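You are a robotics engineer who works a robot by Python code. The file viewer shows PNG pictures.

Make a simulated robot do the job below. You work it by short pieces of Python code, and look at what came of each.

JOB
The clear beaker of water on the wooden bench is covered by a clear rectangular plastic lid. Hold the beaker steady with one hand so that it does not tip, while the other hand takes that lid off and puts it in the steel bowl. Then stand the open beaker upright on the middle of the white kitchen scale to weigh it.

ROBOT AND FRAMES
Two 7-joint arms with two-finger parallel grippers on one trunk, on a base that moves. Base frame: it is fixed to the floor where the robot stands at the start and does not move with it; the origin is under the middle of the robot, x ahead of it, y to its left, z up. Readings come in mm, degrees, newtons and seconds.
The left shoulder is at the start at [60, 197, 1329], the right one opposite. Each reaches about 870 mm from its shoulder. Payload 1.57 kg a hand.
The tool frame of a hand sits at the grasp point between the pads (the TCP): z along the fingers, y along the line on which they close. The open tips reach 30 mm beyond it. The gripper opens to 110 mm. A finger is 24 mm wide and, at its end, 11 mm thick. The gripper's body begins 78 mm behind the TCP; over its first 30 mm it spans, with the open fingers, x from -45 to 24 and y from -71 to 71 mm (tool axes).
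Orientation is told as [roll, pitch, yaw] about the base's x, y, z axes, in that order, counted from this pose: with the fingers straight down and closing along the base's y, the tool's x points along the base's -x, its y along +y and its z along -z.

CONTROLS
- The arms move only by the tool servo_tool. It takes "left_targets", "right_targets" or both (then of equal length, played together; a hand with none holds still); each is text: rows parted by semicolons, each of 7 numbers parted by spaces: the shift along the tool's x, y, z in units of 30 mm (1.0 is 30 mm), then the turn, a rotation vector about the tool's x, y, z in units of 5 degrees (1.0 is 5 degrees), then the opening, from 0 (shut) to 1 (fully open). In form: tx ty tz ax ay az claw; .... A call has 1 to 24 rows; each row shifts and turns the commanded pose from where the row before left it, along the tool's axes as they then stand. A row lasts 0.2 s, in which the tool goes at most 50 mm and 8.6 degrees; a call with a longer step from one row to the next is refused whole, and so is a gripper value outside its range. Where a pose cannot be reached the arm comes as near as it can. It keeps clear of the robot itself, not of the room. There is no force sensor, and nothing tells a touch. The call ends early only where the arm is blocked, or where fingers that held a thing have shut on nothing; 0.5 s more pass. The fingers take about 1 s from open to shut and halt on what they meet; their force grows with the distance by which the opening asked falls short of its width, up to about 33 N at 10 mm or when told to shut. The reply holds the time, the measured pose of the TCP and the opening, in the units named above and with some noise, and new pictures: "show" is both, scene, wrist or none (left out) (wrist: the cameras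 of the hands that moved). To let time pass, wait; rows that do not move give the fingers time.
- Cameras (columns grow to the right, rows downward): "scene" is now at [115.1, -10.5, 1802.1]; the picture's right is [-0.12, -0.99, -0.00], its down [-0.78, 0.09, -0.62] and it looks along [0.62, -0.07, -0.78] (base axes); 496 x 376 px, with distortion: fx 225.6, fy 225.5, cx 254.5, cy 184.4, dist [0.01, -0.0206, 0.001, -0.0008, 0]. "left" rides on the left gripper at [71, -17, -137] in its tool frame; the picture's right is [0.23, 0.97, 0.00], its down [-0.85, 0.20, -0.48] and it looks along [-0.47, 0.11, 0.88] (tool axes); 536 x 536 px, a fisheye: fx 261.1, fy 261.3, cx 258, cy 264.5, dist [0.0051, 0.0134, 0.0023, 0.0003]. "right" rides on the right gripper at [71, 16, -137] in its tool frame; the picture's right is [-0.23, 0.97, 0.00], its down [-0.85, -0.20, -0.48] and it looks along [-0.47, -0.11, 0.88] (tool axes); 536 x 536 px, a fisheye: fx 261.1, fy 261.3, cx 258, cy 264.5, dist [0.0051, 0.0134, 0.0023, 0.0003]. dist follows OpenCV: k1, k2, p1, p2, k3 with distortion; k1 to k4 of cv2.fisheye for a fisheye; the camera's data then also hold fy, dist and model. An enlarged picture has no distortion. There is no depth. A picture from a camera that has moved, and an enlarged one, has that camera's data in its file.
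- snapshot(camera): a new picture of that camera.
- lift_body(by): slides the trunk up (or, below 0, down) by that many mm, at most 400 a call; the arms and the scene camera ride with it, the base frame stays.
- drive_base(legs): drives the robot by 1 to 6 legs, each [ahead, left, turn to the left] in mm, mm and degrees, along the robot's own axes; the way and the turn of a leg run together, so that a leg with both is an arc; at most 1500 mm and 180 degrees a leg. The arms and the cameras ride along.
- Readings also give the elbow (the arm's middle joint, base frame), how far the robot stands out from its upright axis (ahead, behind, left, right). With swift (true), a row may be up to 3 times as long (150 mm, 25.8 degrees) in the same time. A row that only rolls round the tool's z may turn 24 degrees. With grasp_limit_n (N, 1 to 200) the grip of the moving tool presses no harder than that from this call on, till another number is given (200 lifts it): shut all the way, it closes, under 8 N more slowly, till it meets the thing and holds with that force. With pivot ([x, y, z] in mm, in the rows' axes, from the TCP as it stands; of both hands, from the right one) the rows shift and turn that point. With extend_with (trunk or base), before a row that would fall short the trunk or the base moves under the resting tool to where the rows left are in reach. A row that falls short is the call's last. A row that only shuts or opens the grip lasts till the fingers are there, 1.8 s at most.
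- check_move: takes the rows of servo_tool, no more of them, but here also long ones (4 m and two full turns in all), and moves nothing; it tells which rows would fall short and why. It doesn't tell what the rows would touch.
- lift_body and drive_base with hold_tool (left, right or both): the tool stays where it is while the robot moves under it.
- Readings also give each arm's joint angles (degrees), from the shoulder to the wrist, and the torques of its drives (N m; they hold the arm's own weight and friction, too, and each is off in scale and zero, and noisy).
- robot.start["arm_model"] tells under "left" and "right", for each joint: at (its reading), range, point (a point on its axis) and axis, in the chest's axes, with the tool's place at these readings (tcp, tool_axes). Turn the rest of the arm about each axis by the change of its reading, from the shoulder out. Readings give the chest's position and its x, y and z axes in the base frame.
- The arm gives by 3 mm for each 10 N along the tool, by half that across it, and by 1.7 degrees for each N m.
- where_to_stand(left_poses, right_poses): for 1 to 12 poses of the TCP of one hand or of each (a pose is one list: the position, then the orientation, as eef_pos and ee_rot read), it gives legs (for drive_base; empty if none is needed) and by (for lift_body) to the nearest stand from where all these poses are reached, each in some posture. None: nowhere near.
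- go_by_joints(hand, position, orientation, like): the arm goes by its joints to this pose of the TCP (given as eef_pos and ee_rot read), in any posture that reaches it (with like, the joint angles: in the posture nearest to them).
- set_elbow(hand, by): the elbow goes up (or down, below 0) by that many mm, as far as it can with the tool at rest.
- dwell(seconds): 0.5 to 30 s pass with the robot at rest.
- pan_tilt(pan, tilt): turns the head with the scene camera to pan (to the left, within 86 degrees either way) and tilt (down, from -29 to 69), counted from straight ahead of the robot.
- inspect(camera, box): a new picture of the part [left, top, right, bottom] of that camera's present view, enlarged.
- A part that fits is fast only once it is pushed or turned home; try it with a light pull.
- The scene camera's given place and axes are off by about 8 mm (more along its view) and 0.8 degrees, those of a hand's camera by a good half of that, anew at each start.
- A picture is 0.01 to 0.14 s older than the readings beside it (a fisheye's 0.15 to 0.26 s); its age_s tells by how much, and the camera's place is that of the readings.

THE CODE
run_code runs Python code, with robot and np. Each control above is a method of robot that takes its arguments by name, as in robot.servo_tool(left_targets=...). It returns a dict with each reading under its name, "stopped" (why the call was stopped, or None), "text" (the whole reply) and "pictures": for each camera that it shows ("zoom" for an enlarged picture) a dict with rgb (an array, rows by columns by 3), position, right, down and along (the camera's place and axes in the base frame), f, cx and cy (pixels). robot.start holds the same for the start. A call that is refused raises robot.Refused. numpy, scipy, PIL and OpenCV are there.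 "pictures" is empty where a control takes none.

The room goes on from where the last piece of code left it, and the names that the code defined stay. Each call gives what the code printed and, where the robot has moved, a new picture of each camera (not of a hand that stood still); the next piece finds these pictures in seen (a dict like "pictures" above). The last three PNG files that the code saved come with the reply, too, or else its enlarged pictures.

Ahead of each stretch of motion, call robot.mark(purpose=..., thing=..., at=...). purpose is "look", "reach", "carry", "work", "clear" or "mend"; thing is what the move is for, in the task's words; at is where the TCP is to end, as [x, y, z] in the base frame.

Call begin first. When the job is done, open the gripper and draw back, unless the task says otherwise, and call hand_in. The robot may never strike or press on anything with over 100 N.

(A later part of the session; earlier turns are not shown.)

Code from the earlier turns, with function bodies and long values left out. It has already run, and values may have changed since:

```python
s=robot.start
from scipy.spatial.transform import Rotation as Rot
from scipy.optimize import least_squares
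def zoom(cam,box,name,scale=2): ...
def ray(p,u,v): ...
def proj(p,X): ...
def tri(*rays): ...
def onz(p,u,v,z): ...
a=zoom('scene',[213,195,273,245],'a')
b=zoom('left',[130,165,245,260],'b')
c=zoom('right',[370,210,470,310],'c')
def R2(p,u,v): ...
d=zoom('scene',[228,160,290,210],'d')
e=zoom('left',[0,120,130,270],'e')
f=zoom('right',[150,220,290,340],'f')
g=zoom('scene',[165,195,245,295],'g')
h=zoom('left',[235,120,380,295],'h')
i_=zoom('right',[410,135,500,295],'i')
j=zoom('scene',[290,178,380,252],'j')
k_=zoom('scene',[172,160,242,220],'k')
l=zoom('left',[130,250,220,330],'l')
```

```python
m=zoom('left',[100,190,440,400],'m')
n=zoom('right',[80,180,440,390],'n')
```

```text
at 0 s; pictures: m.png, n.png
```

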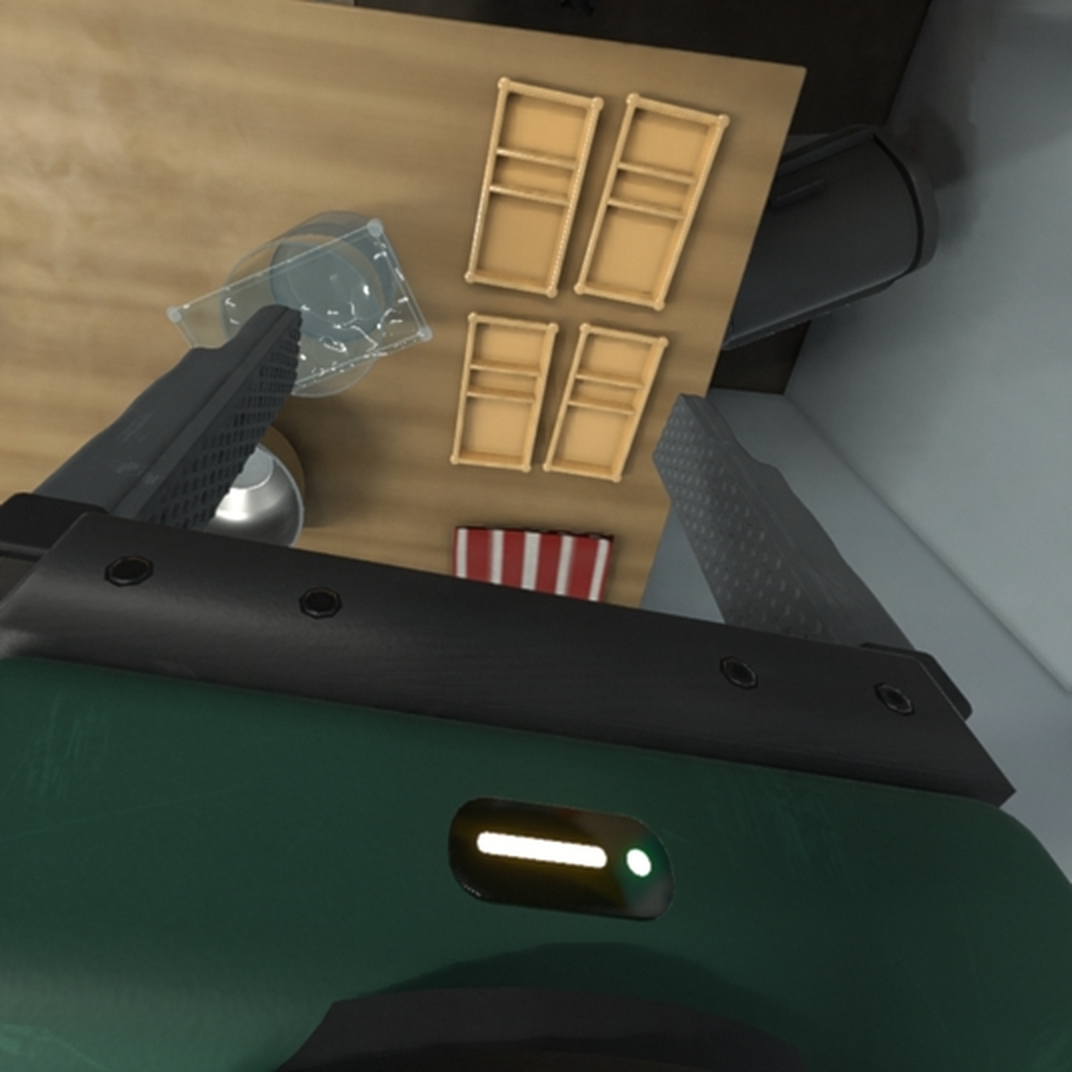

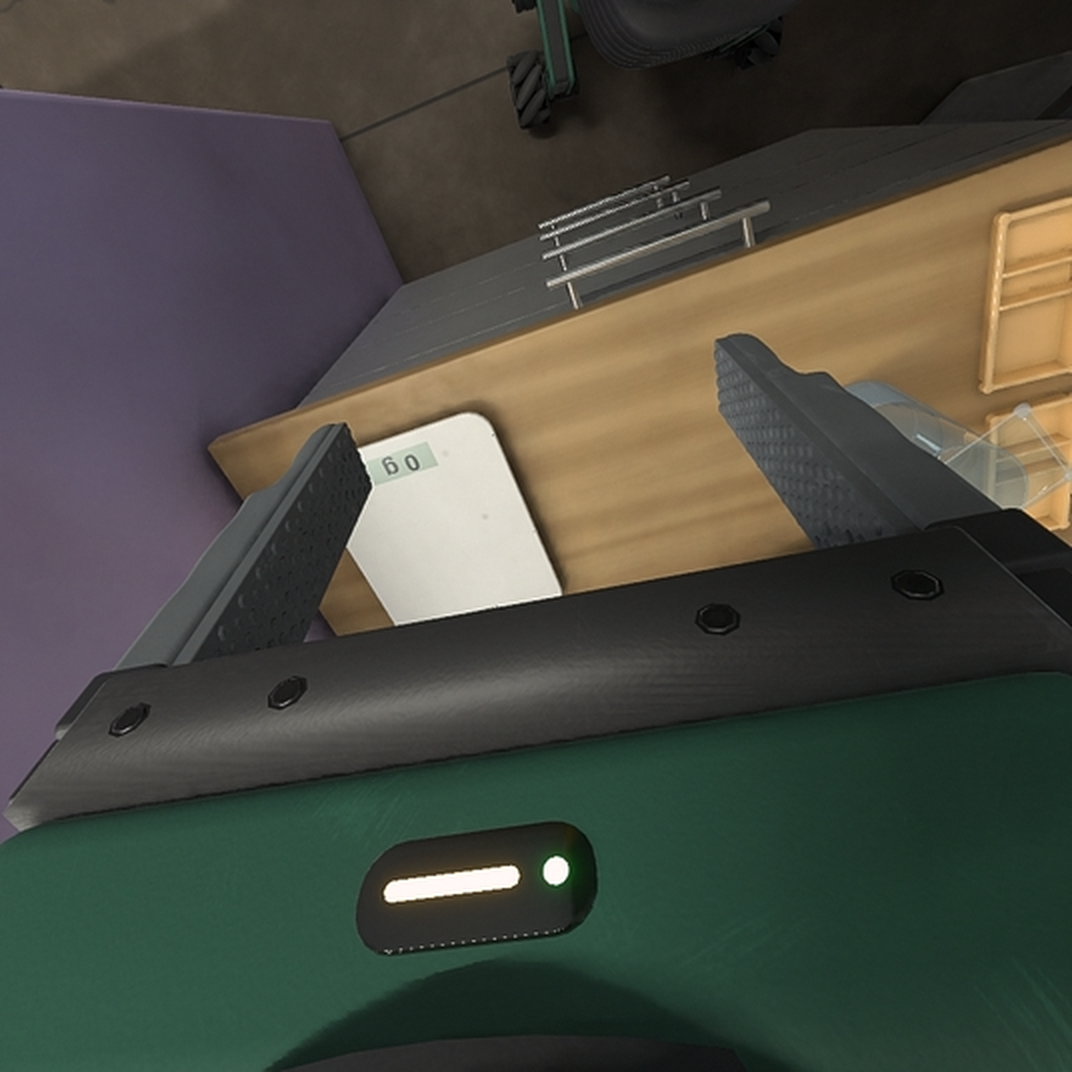

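```python
R0=np.diag([-1.,1,-1])
def Rof(rpy): return Rot.from_euler('xyz',rpy,degrees=True).as_matrix()@R0
def rpyof(R): return Rot.from_matrix(R@R0.T).as_euler('xyz',degrees=True)
for p,nm in ((a,'scene'),(d,'scene'),(g,'scene'),(j,'scene'),(k_,'scene'),(b,'left'),(e,'left'),(h,'left'),(l,'left'),(m,'left'),(c,'right'),(f,'right'),(i_,'right'),(n,'right')): p['cam']=nm
P=dict(a=a,b=b,c=c,d=d,e=e,f=f,g=g,h=h,i=i_,j=j,k=k_,l=l,m=m,n=n)
W=[ # name, zgroup, obs
('t1','tray',[('g',633,521),('h',263,167),('i',238,411)]),
('t2','tray',[('g',513,541),('h',461,209),('i',431,358)]),
('t3','tray',[('g',619,297),('h',190,579),('i',208,733)]),
('t4','tray',[('g',508,312),('h',365,611),('i',376,694)]),
('t5','tray',[('g',468,560),('h',538,201),('i',501,319)]),
('t6','tray',[('g',346,576),('h',730,246),('i',706,266)]),
('t7','tray',[('g',473,328),('h',424,603),('i',429,665)]),
('t8','tray',[('g',359,343),('h',593,638),('i',604,627)]),
('t9','tray',[('g',602,251),('h',197,665),('i',221,793)]),
('t10','tray',[('g',492,271),('h',367,686),('i',385,748)]),
('t11','tray',[('g',582,68),('h',158,969)]),
('t12','tray',[('g',480,86),('h',310,986),('i',358,993)]),
('t13','tray',[('g',451,284),('h',435,687),('i',448,723)]),
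('t14','tray',[('g',338,299),('h',601,717),('i',621,684)]),
('t15','tray',[('g',451,95),('h',355,985),('i',399,975)]),
('t16','tray',[('g',348,108),('h',503,1007),('i',550,946)]),
('tabNL','tab',[('g',252,681),('h',908,135),('i',853,93)]),
('tabNR','tab',[('j',868,628),('e',78,179),('n',208,447)]),
('d1','scale',[('j',415,593),('e',561,379),('f',525,330)]),
('d2','scale',[('j',394,543),('e',580,442),('f',560,404)]),
('d3','scale',[('j',524,516),('e',438,423),('f',363,467)]),
('s1','scale',[('j',379,566),('e',597,423),('f',581,367)]),
('s2','scale',[('e',671,592),('f',705,563)]),
('jam1','jam',[('j',213,99),('e',745,927)]),
('jam2','jam',[('j',311,82),('e',650,919)]),
('lidN','lid',[('a',362,528),('b',813,347),('c',665,406)]),
('lidL','lid',[('a',207,358),('b',978,695),('c',815,597)]),
('lidR','lid',[('a',744,238),('b',152,633)]),
('lidF','lid',[('a',587,87)]),
]
HP={'L':(np.array(s['left_eef_pos']),Rof(s['left_ee_rot'])),'R':(np.array(s['right_eef_pos']),Rof(s['right_ee_rot']))}
# tool pts: func(params)
T=[('L','m',129,570,'so-'),('L','m',320,603,'si-'),('L','m',739,672,'si+'),('L','m',895,698,'so+'),
('R','n',129,720,'so-'),('R','n',287,692,'si-'),('R','n',717,618,'si+'),('R','n',917,584,'so+'),
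('L','k',229,373,'so+'),('L','k',327,365,'si+'),('L','k',566,345,'si-'),('L','k',662,337,'so-'),
('R','j',351,485,'so+'),('R','j',434,477,'si+'),('R','j',716,450,'so-'),
('L','m',638,862,'led'),('R','n',556,870,'led'),('L','k',394,293,'led'),('R','j',539,426,'led'),
('L','m',299,311,'tp-'),('L','m',681,395,'tp+'),('R','n',346,423,'tp-'),('R','n',716,341,'tp+'),
('L','m',654,457,'tm+'),('R','n',372,485,'tm-'),('R','n',720,410,'tm+')]
def toolpt(nm,q):
    sg=1 if nm[-1]=='+' else -1
    if nm[:2]=='so': return np.array([q[0],sg*q[1],q[3]])
    if nm[:2]=='si': return np.array([q[0],sg*q[2],q[3]])
    if nm=='led': return q[4:7]
    if nm[:2]=='tp': return np.array([q[7],sg*q[8],q[9]])
    if nm[:2]=='tm': return np.array([-q[7],sg*q[8],q[9]])
CI={'scene':0,'left':1,'right':2}
def corr(p,E):
    e_=E[CI[p['cam']]]
    Rc=np.stack([p['right'],p['down'],p['along']],1)
    u_,_,vt=np.linalg.svd(Rc);Rc=u_@vt
    Rn=Rc@Rot.from_rotvec(np.radians(e_[3:])).as_matrix()
    q=dict(p);q['position']=p['position']+Rc@e_[:3];q['right'],q['down'],q['along']=Rn.T
    return q
def pr2(p,X): return (proj(p,X)+.5)*2-.5
def BA(W,T,verbose=True):
    groups=sorted({w[1] for w in W if w[1]})
    x0=[0]*18+[20,45,25,-85,24,8,-100,11,55,30]
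    gz={};X0=[]
    for w in W:
        if len(w[2])>1:
            X=tri(*[R2(P[o[0]],o[1],o[2]) for o in w[2]])[0]
            if w[1]: gz.setdefault(w[1],X[2])
        else:
            o=w[2][0];X=onz(P[o[0]],o[1]/2,o[2]/2,gz[w[1]])
        X0.append(X)
    x0=np.r_[x0,[gz[k] for k in groups],np.ravel(X0)]
    ng=len(groups)
    def res(x):
        E=x[:18].reshape(3,6);q=x[18:28];G=dict(zip(groups,x[28:28+ng]));X=x[28+ng:].reshape(-1,3)
        C={k:corr(v,E) for k,v in P.items()}
        r=[]
        for w,Xi in zip(W,X):
            for o in w[2]: r+=list((pr2(C[o[0]],Xi)[0]-o[1:3])/2.0)
            if w[1]: r.append((Xi[2]-G[w[1]])/0.4)
        for hnd,pn,u,v,nm in T:
            pos,R=HP[hnd];r+=list((pr2(C[pn],pos+R@toolpt(nm,q))[0]-(u,v))/(4. if nm[0]=='t' else 3.))
        r+=list(E[0]/[5,5,8,.5,.5,.5])+list(E[1]/[3,3,4,.3,.3,.3])+list(E[2]/[3,3,4,.3,.3,.3])
        r+=[(q[7]-11)/2,(q[8]-55)/1,(q[9]-30)/1.5]
        return np.array(r)
    so=least_squares(res,x0,loss='soft_l1')
    x=so.x
    E=x[:18].reshape(3,6)
    if verbose:
        print('cost',so.cost,'n',len(so.fun),'max',np.abs(so.fun).max());print(E.round(2));print(x[18:28].round(1));print(dict(zip(groups,x[28:28+ng].round(1))))
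        cov=np.linalg.inv(so.jac.T@so.jac);print('sd groups',np.sqrt(np.diag(cov))[28:28+ng].round(1))
    return E,{w[0]:X for w,X in zip(W,x[28+ng:].reshape(-1,3))}
np.set_printoptions(suppress=True,precision=2,linewidth=150)
for hn,pn in (('L','m'),('R','n')):
    pos,R=HP[hn];print(R.T@(P[pn]['position']-pos))
E,X=BA(W,T)
for kk,v in X.items(): print(kk,v)
```

```text
[  71.14  -15.   -135.88]
[  71.06   14.38 -137.18]
cost 16.11948693214822 n 262 max 1.1469010513956812
[[-3.11  3.12 -1.13  0.06 -0.47 -0.26]
 [-2.36 -3.44 -4.29  0.1  -0.03  0.27]
 [ 1.15 -1.53  2.75 -0.24 -0.27  0.31]]
[  22.3   45.5   24.9  -85.7   23.6    6.4 -109.4   11.    55.2   29.5]
{'jam': np.float64(894.6), 'lid': np.float64(1025.2), 'scale': np.float64(912.6), 'tab': np.float64(893.7), 'tray': np.float64(908.4)}
sd groups [3.8 2.6 3.  3.  2.9]
t1 [431.67  84.74 908.34]
t2 [428.83 148.05 908.49]
t3 [561.11  89.88 908.33]
t4 [558.59 153.49 908.48]
t5 [421.45 170.32 908.32]
t6 [419.9  233.77 908.53]
t7 [551.   172.76 908.37]
t8 [549.72 236.27 908.45]
t9 [591.36  98.99 908.32]
t10 [585.27 162.13 908.43]
t11 [721.02 111.14 908.41]
t12 [715.02 174.19 908.43]
t13 [579.93 185.96 908.35]
t14 [577.55 249.93 908.45]
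t15 [710.03 191.79 908.35]
t16 [707.44 255.1  908.46]
tabNL [378.1  280.28 893.71]
tabNR [ 471.02 -548.13  893.68]
d1 [ 500.33 -355.92  912.62]
d2 [ 523.87 -353.9   912.64]
d3 [ 529.99 -412.89  912.67]
s1 [ 514.36 -344.8   912.61]
s2 [ 582.61 -329.18  912.61]
jam1 [ 778.86 -344.49  894.53]
jam2 [ 784.52 -396.97  894.58]
lidN [ 515.22   29.53 1025.16]
lidL [ 568.64   66.89 1025.28]
lidR [ 589.44  -76.64 1025.2 ]
lidF [ 642.49  -39.42 1025.21]
at 0 s; pictures: none, as the robot has not moved
```

```python
C={k:corr(v,E) for k,v in P.items()}
def onz2(p,u,v,z): return onz(p,(u+.5)/2-.5,(v+.5)/2-.5,z)
def fitcirc(obs,x0,fixz=None):
    def res(x):
        z=x[3] if fixz is None else fixz
        return [np.linalg.norm(onz2(C[o[0]],o[1],o[2],z)[:2]-x[:2])-x[2] for o in obs]
    so=least_squares(res,x0);return so.x,np.round(so.fun,1)
rim=[('a',304,310),('a',657,295),('a',480,150),('a',490,459),('a',352,200),('a',622,205),('a',350,410),('a',620,398),
     ('b',300,610),('b',520,392),('b',838,690),('b',610,906),('b',350,470),('b',730,458),('b',760,845),('c',686,625),('c',620,522),('c',540,507)]
print('rim',fitcirc(rim,[578,-5,45,1018]))
bot=[('a',495,657),('a',400,622),('a',600,615),('a',640,550),('b',700,289),('b',770,303),('b',630,302),('c',210,316),('c',150,328)]
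print('bot',fitcirc(bot,[578,-5,45,894],894))
wat=[('a',490,317),('a',400,345),('a',590,350),('b',465,510),('b',690,724),('b',500,400),('b',790,695)]
print('water',fitcirc(wat,[578,-5,45,930]))
bowl=[('d',192,385),('d',667,385),('d',430,200),('d',430,573),('d',260,255),('d',600,255),('d',260,520),('d',600,518),('l',695,610),('l',510,310),('l',630,425),('l',660,735)]
print('bowl',fitcirc(bowl,[750,-80,70,970]))
bb=[('d',335,505),('d',525,505),('d',430,429),('d',365,450),('d',500,452),('l',566,400),('l',445,498),('l',530,470)]
print('bowl bot',fitcirc(bb,[750,-80,30,898]))
for uv in [(400,324),(600,353),(720,460),(800,750),(760,830),(540,807),(460,725),(305,390),(362,384)]:
    print('scale edge',uv,onz2(C['e'],*uv,912.6))
for uv in [(400,322),(600,252),(760,355),(920,740),(410,878),(290,680)]:
    print('scale edge f',uv,onz2(C['f'],*uv,912.6))
L=[X[k] for k in('lidN','lidL','lidF','lidR')];print('lid c',np.mean(L,0),[np.linalg.norm(L[i]-L[i-1]) for i in range(4)])
o=zoom('left',[200,172,245,217],'o')
p_=zoom('right',[420,232,460,275],'p')
q_=zoom('scene',[100,60,496,340],'q')
```

```text
rim (array([ 578.45,   -4.84,   47.15, 1024.9 ]), array([-0.8, -0.2, -0.2,  0.3, -0. ,  0.3, -0.9,  0.6, -0.4, -0.5,  0.2,  0.9, -0.4,  0.7, -0.4,  0.3,  0.7, -0.1]))
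bot (array([580.11,  -4.79,  42.12, 894.  ]), array([ 0.1, -0.1, -0.3,  0.1,  0.8,  1.3,  0.4, -0.6, -1.6]))
water (array([577.16,  -3.64,  41.85, 947.39]), array([-0.2,  0.1, -0.3,  0.4,  0.3, -0.2, -0.1]))
bowl (array([766.55, -75.88,  74.42, 968.93]), array([-0.2, -0.1, -0.5,  0.2, -0. ,  0. ,  0.7,  0.7,  0.3, -1.3, -0.6,  0.8]))
bowl bot (array([768.25, -76.15,  31.31, 899.54]), array([ 0.1, -0.1, -0.2, -0.1,  0.3, -0.1, -0. ,  0.1]))
scale edge (400, 324) [ 493.73 -416.35  912.6 ]
scale edge (600, 353) [ 486.04 -336.67  912.6 ]
scale edge (720, 460) [ 517.77 -294.78  912.6 ]
scale edge (800, 750) [ 650.15 -281.26  912.6 ]
scale edge (760, 830) [ 701.59 -309.51  912.6 ]
scale edge (540, 807) [ 713.8  -421.67  912.6 ]
scale edge (460, 725) [ 675.   -448.58  912.6 ]
scale edge (305, 390) [ 529.28 -465.32  912.6 ]
scale edge (362, 384) [ 521.29 -440.31  912.6 ]
scale edge f (400, 322) [ 490.46 -387.43  912.6 ]
scale edge f (600, 252) [ 483.5  -330.07  912.6 ]
scale edge f (760, 355) [ 522.15 -297.31  912.6 ]
scale edge f (920, 740) [ 658.98 -283.35  912.6 ]
scale edge f (410, 878) [ 675.15 -451.21  912.6 ]
scale edge f (290, 680) [ 593.8  -459.29  912.6 ]
lid c [ 578.95   -4.91 1025.21] [np.float64(129.5495458354281), np.float64(65.18211382213421), np.float64(129.44079350399636), np.float64(64.80899098290277)]
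at 0 s; pictures: o.png, p.png, q.png
```

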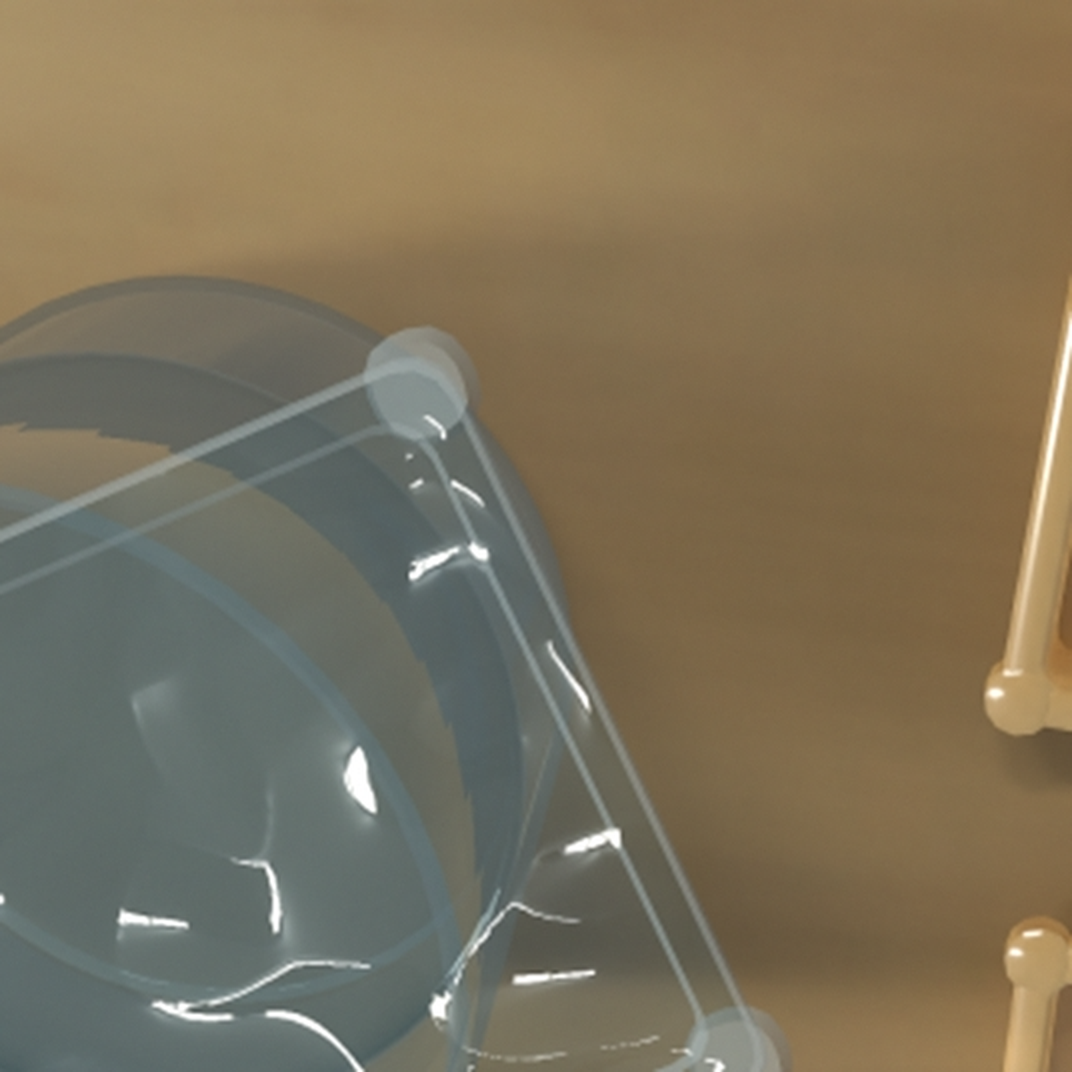

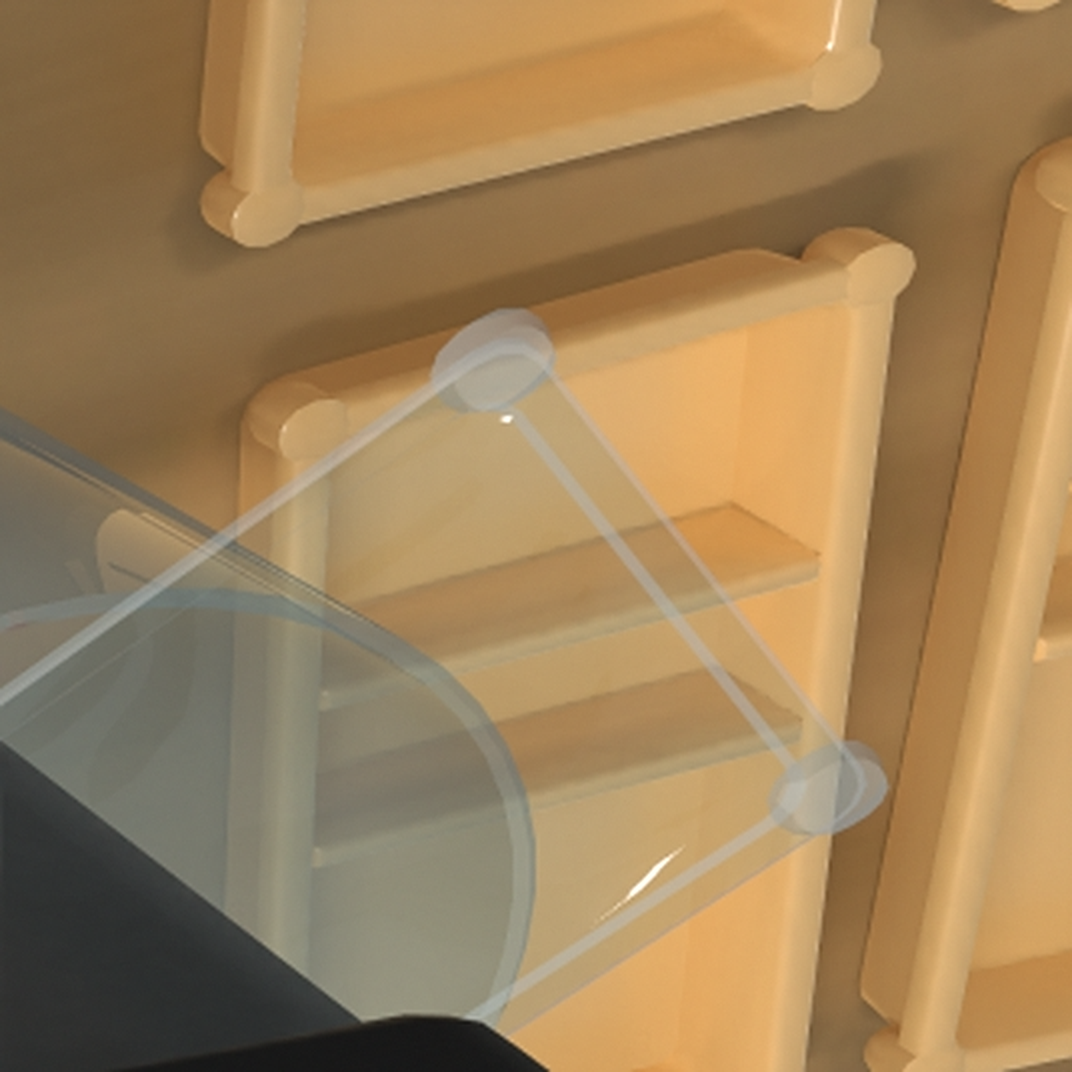

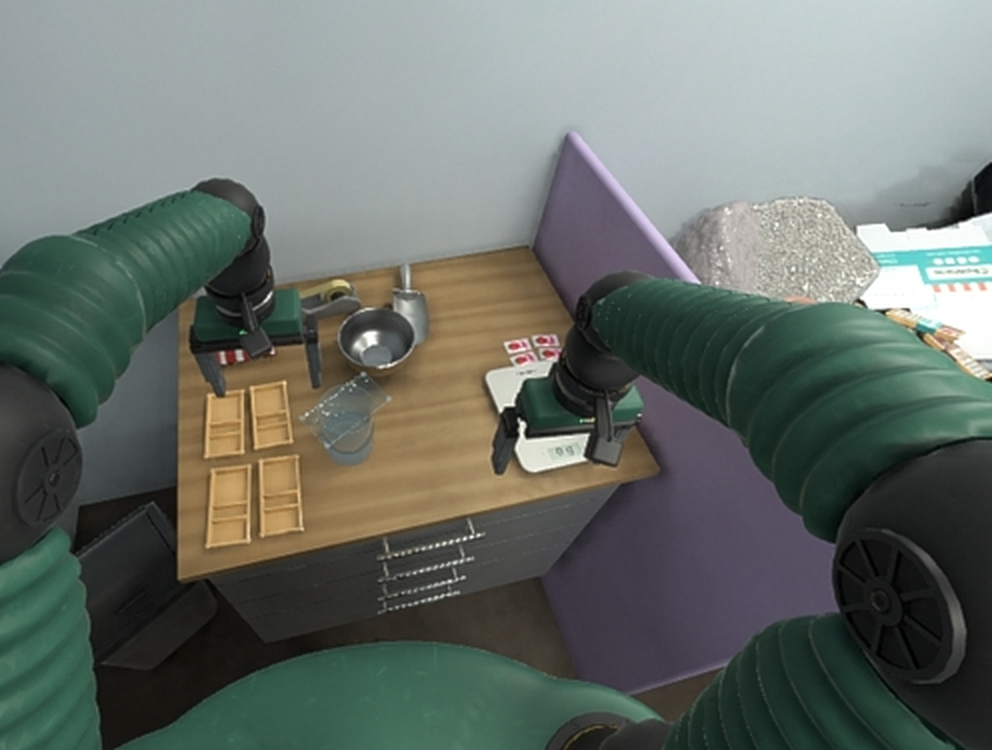

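```python
o['cam']='left';p_['cam']='right';q_['cam']='scene'
P.update(o=o,p=p_,q=q_);C={k:corr(v,E) for k,v in P.items()}
lc=np.mean(L,0);ul=(X['lidR']+X['lidF']-X['lidN']-X['lidL']);ul[2]=0;ul/=np.linalg.norm(ul);vl=np.cross([0,0,1],ul)
print(lc,ul,vl,np.degrees(np.arctan2(ul[1],ul[0])))
def lidc(pn,u,v,z):
    Y=onz2(C[pn],u,v,z)-lc;return np.round([Y@ul,Y@vl],1)
for nm,obs in dict(near_thick=[('o',180,455),('p',230,530),('a',560,387)],near_thin=[('o',180,510),('p',150,637),('a',500,413)],end_thick=[('o',575,750),('p',650,582),('a',280,432)],end_thin=[('o',620,752),('p',690,560),('a',270,440)],far_thick=[('p',640,910),('b',740,787),('a',540,124)],far_thin=[('p',660,940),('b',740,806),('a',530,115)]).items():
    print(nm)
    for z in (1020,1023,1026,1029,1032,1035):
        print('  ',z,[lidc(*o_,z) for o_ in obs])
print('disc',tri(R2(C['o'],415,388),R2(C['p'],493,362)), lidc('o',365,388,1026),lidc('o',466,388,1026))
# partition
print('table far right',onz2(C['q'],530,246,894))
# partition plane: through tabNR and far right corner
A_=X['tabNR'];B_=onz2(C['q'],530,246,894);nn=np.cross(B_-A_,[0,0,1]);nn/=np.linalg.norm(nn)
def onplane(p,u,v,off=0):
    o0,d0=R2(p,u,v);return o0+d0*((A_+nn*off-o0)@nn)/(d0@nn)
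print(nn,[onplane(C['q'],*uv,20) for uv in [(570,133),(690,280)]],onz2(C['q'],640,692,0),onz2(C['n'],335,122,0),onz2(C['n'],402,283,0))
```

```text
[ 578.95   -4.91 1025.21] [ 0.57 -0.82  0.  ] [ 0.82  0.57 -0.  ] -55.12787739182329
near_thick
   1020 [array([-41.7, -34.5]), array([-42.1, -29.6]), array([  0.3, -32.4])]
   1023 [array([-42.6, -34.8]), array([-41.5, -32.5]), array([ -0.7, -33.7])]
   1026 [array([-43.4, -35.1]), array([-40.9, -35.4]), array([ -1.7, -35.1])]
   1029 [array([-44.3, -35.5]), array([-40.3, -38.2]), array([ -2.7, -36.5])]
   1032 [array([-45.1, -35.8]), array([-39.7, -41.1]), array([ -3.7, -37.8])]
   1035 [array([-46. , -36.1]), array([-39.1, -43.9]), array([ -4.7, -39.2])]
near_thin
   1020 [array([-39.4, -30.3]), array([-31.5, -24.8]), array([-16.3, -28. ])]
   1023 [array([-40.3, -30.6]), array([-31. , -27.7]), array([-17.2, -29.4])]
   1026 [array([-41.2, -31. ]), array([-30.5, -30.6]), array([-18.2, -30.7])]
   1029 [array([-42.1, -31.3]), array([-30. , -33.5]), array([-19.2, -32.1])]
   1032 [array([-42.9, -31.7]), array([-29.5, -36.4]), array([-20.1, -33.5])]
   1035 [array([-43.8, -32.1]), array([-29. , -39.3]), array([-21.1, -34.8])]
end_thick
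   1020 [array([-62.5,   2.3]), array([-65.4,   4.6]), array([-62.6,   5.3])]
   1023 [array([-63.2,   1.7]), array([-64.6,   1.4]), array([-63.4,   3.8])]
   1026 [array([-63.9,   1.1]), array([-63.8,  -1.7]), array([-64.2,   2.3])]
   1029 [array([-64.6,   0.5]), array([-62.9,  -4.9]), array([-65. ,   0.8])]
   1032 [array([-65.3,  -0.2]), array([-62.1,  -8. ]), array([-65.7,  -0.7])]
   1035 [array([-66. ,  -0.8]), array([-61.3, -11.2]), array([-66.5,  -2.2])]
end_thin
   1020 [array([-66.3,   4.1]), array([-68.9,   5.2]), array([-66. ,   5.1])]
   1023 [array([-66.9,   3.4]), array([-68.1,   2. ]), array([-66.7,   3.6])]
   1026 [array([-67.6,   2.8]), array([-67.2,  -1.2]), array([-67.5,   2.1])]
   1029 [array([-68.2,   2.1]), array([-66.4,  -4.3]), array([-68.3,   0.7])]
   1032 [array([-68.9,   1.5]), array([-65.5,  -7.5]), array([-69. ,  -0.8])]
   1035 [array([-69.5,   0.8]), array([-64.7, -10.7]), array([-69.8,  -2.3])]
far_thick
   1020 [array([-48. ,  38.7]), array([-15.3,  33.8]), array([49.1, 34.3])]
   1023 [array([-47.4,  35.2]), array([-16.4,  32.9]), array([47.9, 32.7])]
   1026 [array([-46.7,  31.7]), array([-17.4,  32. ]), array([46.7, 31.1])]
   1029 [array([-46. ,  28.3]), array([-18.5,  31.1]), array([45.5, 29.5])]
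   1032 [array([-45.4,  24.8]), array([-19.6,  30.2]), array([44.3, 27.9])]
   1035 [array([-44.7,  21.3]), array([-20.7,  29.3]), array([43.1, 26.3])]
far_thin
   1020 [array([-47.7,  43.5]), array([-13.5,  37.2]), array([48.9, 38.5])]
   1023 [array([-47. ,  39.9]), array([-14.6,  36.3]), array([47.7, 36.8])]
   1026 [array([-46.4,  36.4]), array([-15.7,  35.3]), array([46.5, 35.2])]
   1029 [array([-45.7,  32.9]), array([-16.8,  34.4]), array([45.3, 33.6])]
   1032 [array([-45.1,  29.4]), array([-17.9,  33.5]), array([44.1, 32. ])]
   1035 [array([-44.4,  25.9]), array([-19. ,  32.6]), array([42.9, 30.4])]
disc (array([ 515.19,   29.65, 1025.24]), [0.1782476371278799, 0.17824763712766564]) [-60.8 -34.2] [-68.9 -30.9]
table far right [1063.82 -483.7   894.  ]
[ 0.11 -0.99  0.  ] [array([1070.87, -503.05, 1189.96]), array([ 646.95, -549.13, 1193.42])] [ 201.27 -743.44    0.  ] [ 187.1 -585.5    0. ] [ 510.39 -559.81    0.  ]
at 0 s; pictures: none, as the robot has not moved
```

```python
for _ in range(4):
    r=robot.snapshot(camera='left');print({k:v for k,v in r.items() if k in('left_eef_pos','left_ee_rot','right_eef_pos','robot x, y, heading','chest position')},r['pictures']['left']['position'])
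AM=s['arm_model']
def fk(hand,q,rd=s,allp=False):
    M=AM[hand];Rr=np.eye(3);t=np.zeros(3);pts=[]
    for i in range(7):
        pt=np.array(M['point'][i]);ax=np.array(M['axis'][i]);ax=ax/np.linalg.norm(ax)
        pts.append(Rr@pt+t)
        Ri=Rot.from_rotvec(ax*np.radians(q[i]-M['at'][i])).as_matrix()
        t=t+Rr@(pt-Ri@pt);Rr=Rr@Ri
    cp=np.array(rd['chest position']);CA=np.array(rd['chest axes']).T
    pos=cp+CA@(Rr@M['tcp']+t);R=CA@Rr@np.array(M['tool_axes']).T
    return (pos,R,[cp+CA@x for x in pts]) if allp else (pos,R)
def ik(hand,pos,R,q0,rd=s,w=0.02):
    lo,hi=np.array(AM[hand]['range']).T
    def res(q):
        p,Rq=fk(hand,q,rd);return np.r_[p-pos,np.degrees(Rot.from_matrix(Rq@R.T).as_rotvec())*5,w*(q-q0)]
    so=least_squares(res,np.clip(q0,lo+1,hi-1),bounds=(lo,hi));return so.x,np.linalg.norm(so.fun[:6])
def dirv(yaw,dn): 
    y,p=np.radians([yaw,dn]);return np.array([np.cos(y)*np.cos(p),np.sin(y)*np.cos(p),-np.sin(p)])
def Rside(yaw,dn): return Rof([0,-(90-dn),yaw])
def Rpinch(yaw,dn):
    z=dirv(yaw,dn);x=dirv(yaw-90,0);return np.stack([x,np.cross(z,x),z],1)
print(Rside(30,20),dirv(30,20))
BK=np.array([579.,-4.8,960.]);BW=np.array([767.3,-76,969.]);SC=np.array([601.,-373.3,912.6])
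qr=np.array(s['right_joint angles']);ql=np.array(s['left_joint angles'])
for nm,pos,R in [('pre',BK-dirv(30,20)*110,Rside(30,20)),('grasp',BK-dirv(30,20)*8,Rside(30,20)),('scale',SC+[0,0,66]-dirv(-12,20)*8,Rside(-12,20))]:
    q,er=ik('right',pos,R,np.array([-15,80,0,100,0,-70,0.]));print(nm,pos,q,er,fk('right',q,allp=True)[2][3])
def rows_between(p0,R0_,poses,claws):
    out=[];p,R=p0,R0_
    for (p1,R1),cl in zip(poses,claws):
        t=R.T@(p1-p)/30;av=np.degrees(Rot.from_matrix(R.T@R1).as_rotvec())/5
        out.append(' '.join('%.4f'%x for x in (*t,*av,cl)));p,R=p1,R1
    return '; '.join(out)
pl=lc-ul*(52+30)
Lposes=[(pl-ul*45,Rpinch(-55,0)),(pl,Rpinch(-55,0)),(pl+[0,0,30],Rpinch(-55,0)),(BW-ul*76+[0,0,8]-dirv(-55,33)*30,Rpinch(-55,33))]
q=ql
for pos,R in Lposes:
    q,er=ik('left',pos,R,q);print(pos,q,er,fk('left',q,allp=True)[2][3])
print(robot.check_move(left_targets=rows_between(*HP['L'],Lposes,[.3]*4))['text'])
Rposes=[(BK-dirv(30,20)*110,Rside(30,20)),(BK-dirv(30,20)*8,Rside(30,20)),(SC+[0,0,66]-dirv(-12,20)*8,Rside(-12,20))]
rr=robot.check_move(right_targets=rows_between(*HP['R'],Rposes,[1]*3));print(rr)
```

```text
{} [ 440.2   75.4 1378. ]
{} [ 440.2   75.4 1378. ]
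{} [ 440.2   75.4 1378. ]
{} [ 440.2   75.4 1378. ]
[[-0.3  -0.5   0.81]
 [-0.17  0.87  0.47]
 [-0.94 -0.   -0.34]] [ 0.81  0.47 -0.34]
pre [489.48 -56.48 997.62] [-14.39  74.09  -6.13 126.84 -18.26 -91.62  -0.81] 0.004534710662775959 [ 359.93 -123.53 1380.86]
grasp [572.49  -8.56 962.74] [-16.39  78.55  -3.01 105.96 -14.87 -75.08   1.81] 0.0022701656878962016 [ 359.61 -110.39 1356.6 ]
scale [ 593.65 -371.74  981.34] [  9.07  76.69 -13.07 106.57  -4.63 -73.44  13.25] 0.0032966866015936586 [ 365.34 -253.29 1367.57]
[ 506.34   99.28 1025.21] [ 81.48 120.31  56.65 102.44   9.32  26.74 -52.03] 0.02194720283207777 [ 127.98  449.04 1156.08]
[ 532.07   62.36 1025.21] [ 74.38 124.01  60.97  99.38   9.68  22.71 -52.37] 0.0011158157875546743 [ 157.03  428.31 1141.69]
[ 532.07   62.36 1055.21] [ 75.02 120.98  62.36 104.49  10.81  19.35 -50.67] 0.0012499528793000992 [ 157.42  438.92 1155.7 ]
[709.42   6.96 993.34] [ 22.17  92.46  50.63  60.89  19.8   17.94 -12.65] 0.020178153905205866 [ 357.2   289.24 1293.88]
every row is in reach
{'stopped': None, 'text': 'right hand would fall short: row 1 (row 1: joint 4 at its end (1 is at the shoulder); short by 148.0 mm and 37.0 degrees; another posture of the arm reaches the last pose; with extend_with the robot looks for a place from which the rows are in reach)', 'right hand would fall short': 'row 1 (row 1: joint 4 at its end (1 is at the shoulder); short by 148.0 mm and 37.0 degrees; another posture of the arm reaches the last pose; with extend_with the robot looks for a place from which the rows are in reach)', 'pictures': {}}
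at 0 s; pictures: scene
```

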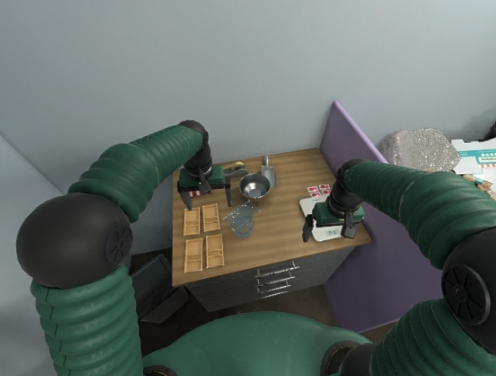

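```python
from scipy.spatial.transform import Slerp
def ease(n): 
    t=np.arange(1,n+1)/n;return 0.35*t+0.65*(1-np.cos(np.pi*t))/2
preR=BK-dirv(30,20)*105
qpre,_=ik('right',preR,Rside(30,20),np.array([-15,80,0,100,0,-70,0.]))
N=18
pathR=[]
for t in ease(N):
    pos,R,pts=fk('right',qr+(qpre-qr)*t,allp=True);pathR.append((pos,R));print(round(t,2),pos,rpyof(R),'tip',pos+R[:,2]*30,'wrist',pts[5])
def line(p0,R0_,p1,R1,ts):
    sl=Slerp([0,1],Rot.from_matrix([R0_,R1]));return [(p0+(p1-p0)*t,sl(min(t,1)).as_matrix()) for t in ts]
rest=[(BK-dirv(30,20)*8,Rside(30,20)),(BK-dirv(30,20)*8+[0,0,50],Rside(30,20)),(SC+[0,0,96]-dirv(-12,20)*8,Rside(-12,20)),(SC+[0,0,66]-dirv(-12,20)*8,Rside(-12,20)),(SC+[0,0,66]-dirv(-12,20)*140,Rside(-12,20))]
print(robot.check_move(right_targets=rows_between(*HP['R'],pathR+rest,[1]*24))['text'])
preL=pl-ul*55
pathL=line(*HP['L'],preL,Rpinch(-55,0),ease(N))
for pos,R in pathL: print(pos,'tip',pos+R[:,2]*30,'wrist',pos-R[:,2]*243)
print(robot.check_move(left_targets=rows_between(*HP['L'],pathL+Lposes[1:],[.3]*24))['text'])
print(robot.check_move(left_targets=rows_between(*HP['L'],pathL,[.3]*24),right_targets=rows_between(*HP['R'],pathR,[1]*24))['text'])
```

```text
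0.02 [ 388.64 -242.09 1212.04] [-0.97 -1.65  0.58] tip [ 389.51 -242.59 1182.06] wrist [ 381.62 -238.09 1454.91]
0.06 [ 403.72 -243.78 1199.35] [-2.3  -3.93  1.48] tip [ 405.81 -244.93 1169.44] wrist [ 386.85 -234.5  1441.59]
0.1 [ 422.24 -244.89 1183.62] [-3.88 -6.83  2.82] tip [ 425.9  -246.74 1153.9 ] wrist [ 392.64 -229.91 1424.34]
0.15 [ 443.31 -244.58 1165.39] [ -5.62 -10.3    4.71] tip [ 448.88 -247.07 1136.02] wrist [ 398.3  -224.42 1403.34]
0.21 [ 465.79 -241.87 1145.32] [ -7.42 -14.26   7.18] tip [ 473.54 -244.79 1116.49] wrist [ 403.02 -218.19 1378.88]
0.28 [ 488.27 -235.83 1124.12] [ -9.15 -18.62  10.23] tip [ 498.42 -238.84 1096.05] wrist [ 406.05 -211.43 1351.48]
0.35 [ 509.18 -225.79 1102.54] [-10.71 -23.3   13.77] tip [ 521.83 -228.42 1075.47] wrist [ 406.72 -204.42 1321.85]
0.42 [ 526.95 -211.54 1081.39] [-12.   -28.23  17.64] tip [ 542.07 -213.28 1055.54] wrist [ 404.54 -197.47 1290.84]
0.5 [ 540.24 -193.51 1061.48] [-12.93 -33.32  21.61] tip [ 557.65 -193.84 1037.05] wrist [ 399.3  -190.89 1259.41]
0.58 [ 548.17 -172.71 1043.58] [-13.42 -38.51  25.43] tip [ 567.56 -171.2  1020.75] wrist [ 391.07 -184.97 1228.57]
0.65 [ 550.49 -150.6  1028.36] [-13.43 -43.7   28.83] tip [ 571.51 -146.99 1007.26] wrist [ 380.24 -179.91 1199.25]
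0.72 [ 547.66 -128.78 1016.22] [-12.9  -48.8   31.56] tip [ 569.92 -122.97  996.96] wrist [ 367.42 -175.84 1172.25]
0.79 [ 540.74 -108.68 1007.29] [-11.82 -53.68  33.44] tip [ 563.87 -100.77  989.89] wrist [ 353.43 -172.79 1148.19]
0.85 [ 531.13  -91.35 1001.33] [-10.15 -58.19  34.35] tip [554.83 -81.56 985.77] wrist [ 339.16 -170.69 1127.45]
0.9 [520.34 -77.32 997.87] [ -7.95 -62.18  34.26] tip [544.39 -65.95 984.  ] wrist [ 325.52 -169.38 1110.21]
0.94 [509.77 -66.64 996.25] [ -5.32 -65.53  33.28] tip [534.03 -54.05 983.87] wrist [ 313.33 -168.68 1096.5 ]
0.98 [500.57 -59.06 995.79] [ -2.53 -68.15  31.71] tip [524.93 -45.57 984.64] wrist [ 303.26 -168.39 1086.17]
1.0 [493.55 -54.13 995.91] [ -0. -70.  30.] tip [517.97 -40.04 985.65] wrist [ 295.82 -168.32 1079.05]
every row is in reach
[ 510.84   90.82 1236.71] tip [ 511.15   89.71 1206.74] wrist [ 508.37   99.79 1479.54]
[ 510.49   91.4  1229.32] tip [ 511.31   88.75 1199.45] wrist [ 503.8   112.84 1471.28]
[ 510.03   92.14 1219.91] tip [ 511.55   87.56 1190.31] wrist [ 497.72  129.25 1459.75]
[ 509.49   93.03 1208.66] tip [ 511.88   86.18 1179.55] wrist [ 490.09  148.49 1444.44]
[ 508.86   94.05 1195.76] tip [ 512.31   84.69 1167.46] wrist [ 480.95  169.83 1424.94]
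[ 508.17   95.17 1181.48] tip [ 512.83   83.17 1154.38] wrist [ 470.43  192.36 1400.98]
[ 507.43   96.38 1166.13] tip [ 513.44   81.74 1140.65] wrist [ 458.78  214.99 1372.56]
[ 506.66   97.65 1150.06] tip [ 514.1    80.49 1126.6 ] wrist [ 446.35  236.65 1340.03]
[ 505.86   98.94 1133.61] tip [ 514.78   79.52 1112.56] wrist [ 433.58  256.3  1304.09]
[ 505.07  100.24 1117.16] tip [ 515.45   78.9  1098.81] wrist [ 420.95  273.14 1265.75]
[ 504.29  101.51 1101.08] tip [ 516.06   78.65 1085.62] wrist [ 408.92  286.63 1226.31]
[ 503.55  102.72 1085.73] tip [ 516.59   78.78 1073.21] wrist [ 397.88  296.61 1187.17]
[ 502.86  103.84 1071.46] tip [ 517.02   79.23 1061.79] wrist [ 388.13  303.24 1149.75]
[ 502.23  104.86 1058.56] tip [ 517.34   79.91 1051.55] wrist [ 379.84  306.97 1115.33]
[ 501.69  105.75 1047.3 ] tip [ 517.57   80.72 1042.64] wrist [ 373.07  308.45 1084.98]
[ 501.23  106.49 1037.89] tip [ 517.71   81.56 1035.22] wrist [ 367.79  308.41 1059.53]
[ 500.88  107.07 1030.5 ] tip [ 517.79   82.32 1029.39] wrist [ 363.89  307.58 1039.5 ]
[ 500.62  107.49 1025.21] tip [ 517.83   82.91 1025.21] wrist [ 361.24  306.54 1025.21]
every row is in reach
every row is in reach
at 0 s; pictures: scene
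```

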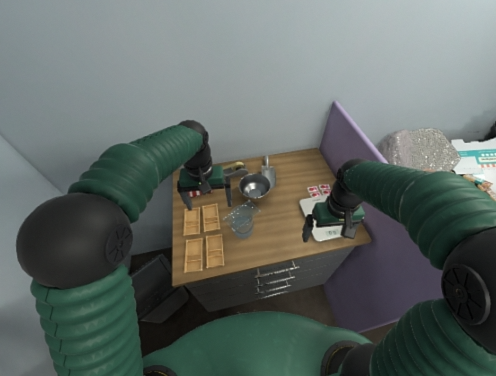

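```python
def handpts(hand,w):
    pts=[]
    for sg in(-1,1):
        for z in np.linspace(-78,30,19):
            th=11 if z>5 else 17
            for x in(-12,0,12):
                for y in(w/2,w/2+th): pts.append((x,sg*y,z))
    for x in np.linspace(-45,24,5):
        for y in np.linspace(-71,71,11):
            for z in(-78,-93,-108,-130): pts.append((x,y,z))
    cy=-17 if hand=='left' else 16
    for x in(55,100):
        for y in(-20,20):
            for z in(-125,-170): pts.append((x,cy+y,z))
    for z in(-150,-200,-243,-280):
        for an in np.radians(np.arange(0,360,45)): pts.append((50*np.cos(an),50*np.sin(an),z))
    return np.array(pts,float)
def clear(hand,pos,R,w):
    Y=pos+handpts(hand,w)@R.T
    dr=np.linalg.norm(Y[:,:2]-BK[:2],axis=1)-(42+5.5*np.clip((Y[:,2]-894)/130,0,1));dz=Y[:,2]-1024
    db=np.where((dr>0)&(dz>0),np.hypot(dr,dz),np.maximum(dr,dz)).min()
    Z=np.abs(np.stack([(Y-lc)@ul,(Y-lc)@vl,Y[:,2]-1025],1))-[69,37,2]
    dl=np.linalg.norm(np.maximum(Z,0),axis=1).min()
    return round(db),round(dl),round(Y[:,2].min()-894)
N=20
preR=BK-dirv(30,20)*105
ts=ease(N)
sl=Slerp([0,1],Rot.from_matrix([HP['R'][1],Rside(30,20)]))
pathR=[(HP['R'][0]+(preR-HP['R'][0])*t+np.array([22,0,0])*np.sin(np.pi*t),sl(min(1,0.3*t+0.7*t*t)).as_matrix()) for t in ts]
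q=qr
for pos,R in pathR:
    q,er=ik('right',pos,R,q);print(pos,clear('right',pos,R,110),q.round(),round(er,1))
print(clear('right',*rest[0],110))
pathL=line(*HP['L'],preL,Rpinch(-55,0),ts)
clL=[1+(0.3-1)*min(1,t*1.4) for t in ts]
print([clear('left',*pr,110*cl) for pr,cl in zip(pathL,clL)])
print(robot.check_move(right_targets=rows_between(*HP['R'],pathR+rest[:4],[1]*24))['text'])
print(robot.check_move(left_targets=rows_between(*HP['L'],pathL,clL),right_targets=rows_between(*HP['R'],pathR,[1]*24))['text'])
```

```text
[ 383.44 -236.4  1214.99] (257, 261, 291) [ -4.   6. -12. 125.   2.  49.  -9.] 0.0
[ 388.81 -230.92 1208.4 ] (247, 251, 284) [ -5.   7. -12. 125.   3.  47.  -9.] 0.0
[ 395.53 -224.02 1200.12] (234, 239, 275) [ -5.   9. -11. 126.   3.  44.  -9.] 0.0
[ 403.43 -215.8  1190.23] (219, 225, 265) [ -6.  10. -10. 126.   5.  41.  -9.] 0.0
[ 412.28 -206.37 1178.9 ] (203, 208, 252) [ -6.  12.  -9. 126.   6.  37. -10.] 0.0
[ 421.76 -195.89 1166.3 ] (184, 190, 239) [ -6.  13.  -8. 127.   8.  32. -11.] 0.0
[ 431.51 -184.53 1152.64] (165, 171, 224) [ -5.  15.  -6. 128.  11.  26. -14.] 0.0
[ 441.12 -172.49 1138.18] (145, 151, 209) [ -3.  18.  -2. 130.  14.  20. -17.] 0.0
[ 450.23 -160.   1123.16] (125, 132, 193) [  2.  20.   5. 132.  18.  11. -22.] 0.0
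[ 458.53 -147.27 1107.86] (106, 113, 177) [ 11.  24.  15. 134.  17.   1. -24.] 0.0
[ 465.81 -134.54 1092.56] (88, 95, 161) [ 17.  29.  23. 136.  13.  -9. -23.] 0.0
[ 472.01 -122.04 1077.53] (73, 79, 146) [ 20.  35.  27. 137.   7. -20. -22.] 0.0
[ 477.14 -110.   1063.07] (60, 64, 133) [ 21.  41.  28. 138.   2. -31. -22.] 0.0
[ 481.3   -98.65 1049.41] (49, 52, 121) [ 21.  48.  28. 138.  -4. -42. -23.] 0.0
[ 484.66  -88.16 1036.81] (42, 43, 110) [ 21.  55.  26. 137.  -9. -52. -25.] 0.0
[ 487.36  -78.73 1025.48] (39, 37, 101) [ 21.  61.  25. 136. -15. -60. -27.] 0.0
[ 489.52  -70.51 1015.6 ] (38, 33, 94) [ 21.  67.  23. 133. -21. -66. -28.] 0.0
[ 491.25  -63.62 1007.31] (38, 33, 78) [ 20.  72.  22. 131. -25. -71. -29.] 0.0
[ 492.58  -58.14 1000.73] (39, 34, 62) [ 20.  76.  21. 128. -29. -74. -30.] 0.0
[493.55 -54.13 995.91] (40, 35, 51) [ 19.  78.  20. 126. -32. -76. -31.] 0.0
(10, 24, 18)
[(186, 182, 311), (183, 178, 302), (178, 173, 291), (172, 166, 278), (165, 154, 263), (156, 140, 248), (142, 126, 233), (128, 112, 218), (115, 97, 203), (102, 84, 190), (91, 72, 177), (81, 61, 166), (74, 52, 156), (68, 46, 143), (63, 42, 123), (61, 39, 105), (60, 38, 89), (60, 38, 77), (60, 39, 67), (60, 41, 60)]
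every row is in reach
every row is in reach
at 0 s; pictures: scene
```

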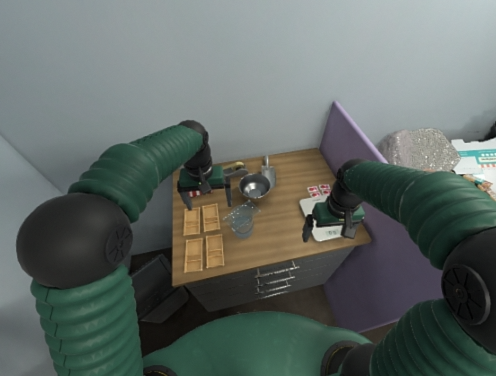

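```python
wl=onz2(C['h'],860,830,0);print('left wall corner',wl,onz2(C['m'],900,100,0))
CMD={'left':HP['L'],'right':HP['R']}
def go(left=None,right=None,cl=None,cr=None,**kw):
    global last
    args={}
    for hand,path,cw in(('left',left,cl),('right',right,cr)):
        if path is None: continue
        if np.isscalar(cw): cw=[cw]*len(path)
        args[hand+'_targets']=rows_between(*CMD[hand],path,cw)
    last=robot.servo_tool(**args,**kw)
    for hand,path in(('left',left),('right',right)):
        if path is not None: CMD[hand]=path[-1]
        print(hand,'cmd',CMD[hand][0],rpyof(CMD[hand][1]))
    print(last['text']);return last
if wl[1]>560:
    robot.mark(purpose='reach',thing='the clear beaker (right hand) and its lid (left hand)',at=[float(x) for x in preR])
    go(left=pathL,right=pathR,cl=clL,cr=1)
```

```text
left wall corner [913.43 925.82  -0.  ] [279.29 865.22   0.  ]
left cmd [ 500.62  107.49 1025.21] [-90.   0.  35.]
right cmd [493.55 -54.13 995.91] [ -0. -70.  30.]
clock: 5.2
left_eef_pos: [500.4, 107.9, 1026.8]
left_ee_rot: [-90.0, -0.1, 34.9]
left_gripper_width: 34.2
left_joint angles: [56.7, 92.9, 33.4, 103.9, 72.9, 53.2, -94.7]
left_joint torques: [0.91, -11.29, 4.86, 0.73, -0.02, 1.68, 0.09]
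left_elbow: [246.1, 444.2, 1284.4]
right_eef_pos: [493.4, -57.2, 997.0]
right_ee_rot: [0.0, -69.9, 30.3]
right_gripper_width: 109.8
right_joint angles: [28.3, 81.2, 26.0, 127.0, -34.6, -71.6, -39.0]
right_joint torques: [0.12, -11.66, 3.45, 2.01, -0.66, -0.95, -0.03]
right_elbow: [340.4, -330.9, 1346.6]
left joints allow a turn about the tool's z of: [160.0, -270.0]
right joints allow a turn about the tool's z of: [220.0, -170.0]
trunk travel left (down, up): [-824.0, 166.0]
robot x, y, heading: [-0.5, 3.1, -0.1]
stands out: [554.0, 289.0, 524.0, 403.0]
chest position: [2.4, 0.9, 1328.1]
chest axes: [[1.0, 0.0, -0.0021], [0.0, 1.0, -0.0005], [0.0021, 0.0005, 1.0]]
head pan, tilt: [-6.8, 51.4]
at 5 s; pictures: scene, right, left
```

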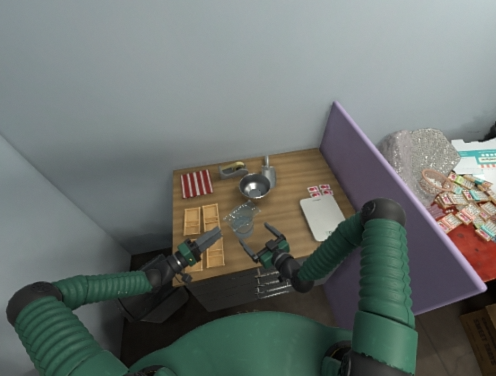

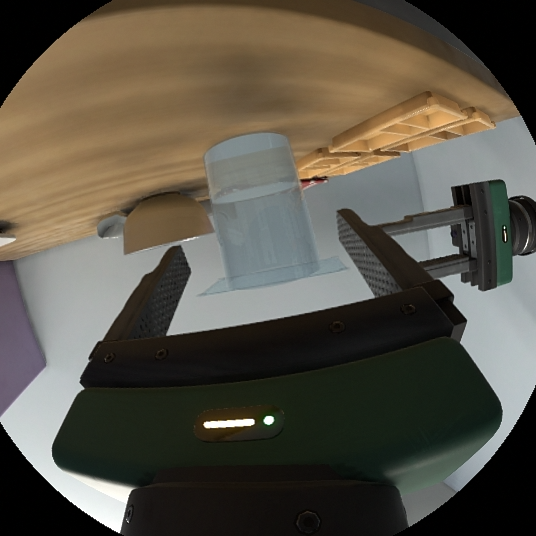

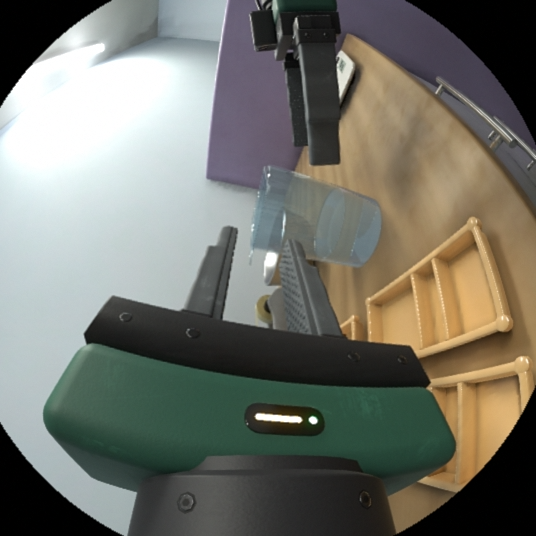

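```python
def Z(cam,box,name):
    z=zoom(cam,box,name);z['cam']=cam;P[name]=z;C[name]=corr(z,E);return z
Z('left',[220,155,330,275],'r1');Z('right',[185,120,360,310],'r2');Z('right',[115,175,225,270],'r3')
for hn,pn in (('left','r1'),('right','r2')):
    pos,R=np.array(last[hn+'_eef_pos']),Rof(last[hn+'_ee_rot']);print(R.T@(P[pn]['position']-pos), CMD[hn][1].T@(P[pn]['position']-CMD[hn][0]))
    print([pr2(C[pn],X[k])[0] for k in('lidN','lidL','lidF','lidR')])
```

```text
[  71.02  -16.12 -137.96] [  70.75  -17.59 -138.55]
[array([489.1 , 359.22]), array([344.88, 939.96]), array([355.1 , 576.87]), array([448.2 , 168.92])]
[  69.43   18.53 -136.47] [  68.77   15.15 -138.62]
[array([881.17, 853.13]), array([830.15, 795.78]), array([261.96, 905.26]), array([154.5 , 986.14])]
at 5 s; pictures: r1.png, r2.png, r3.png
```

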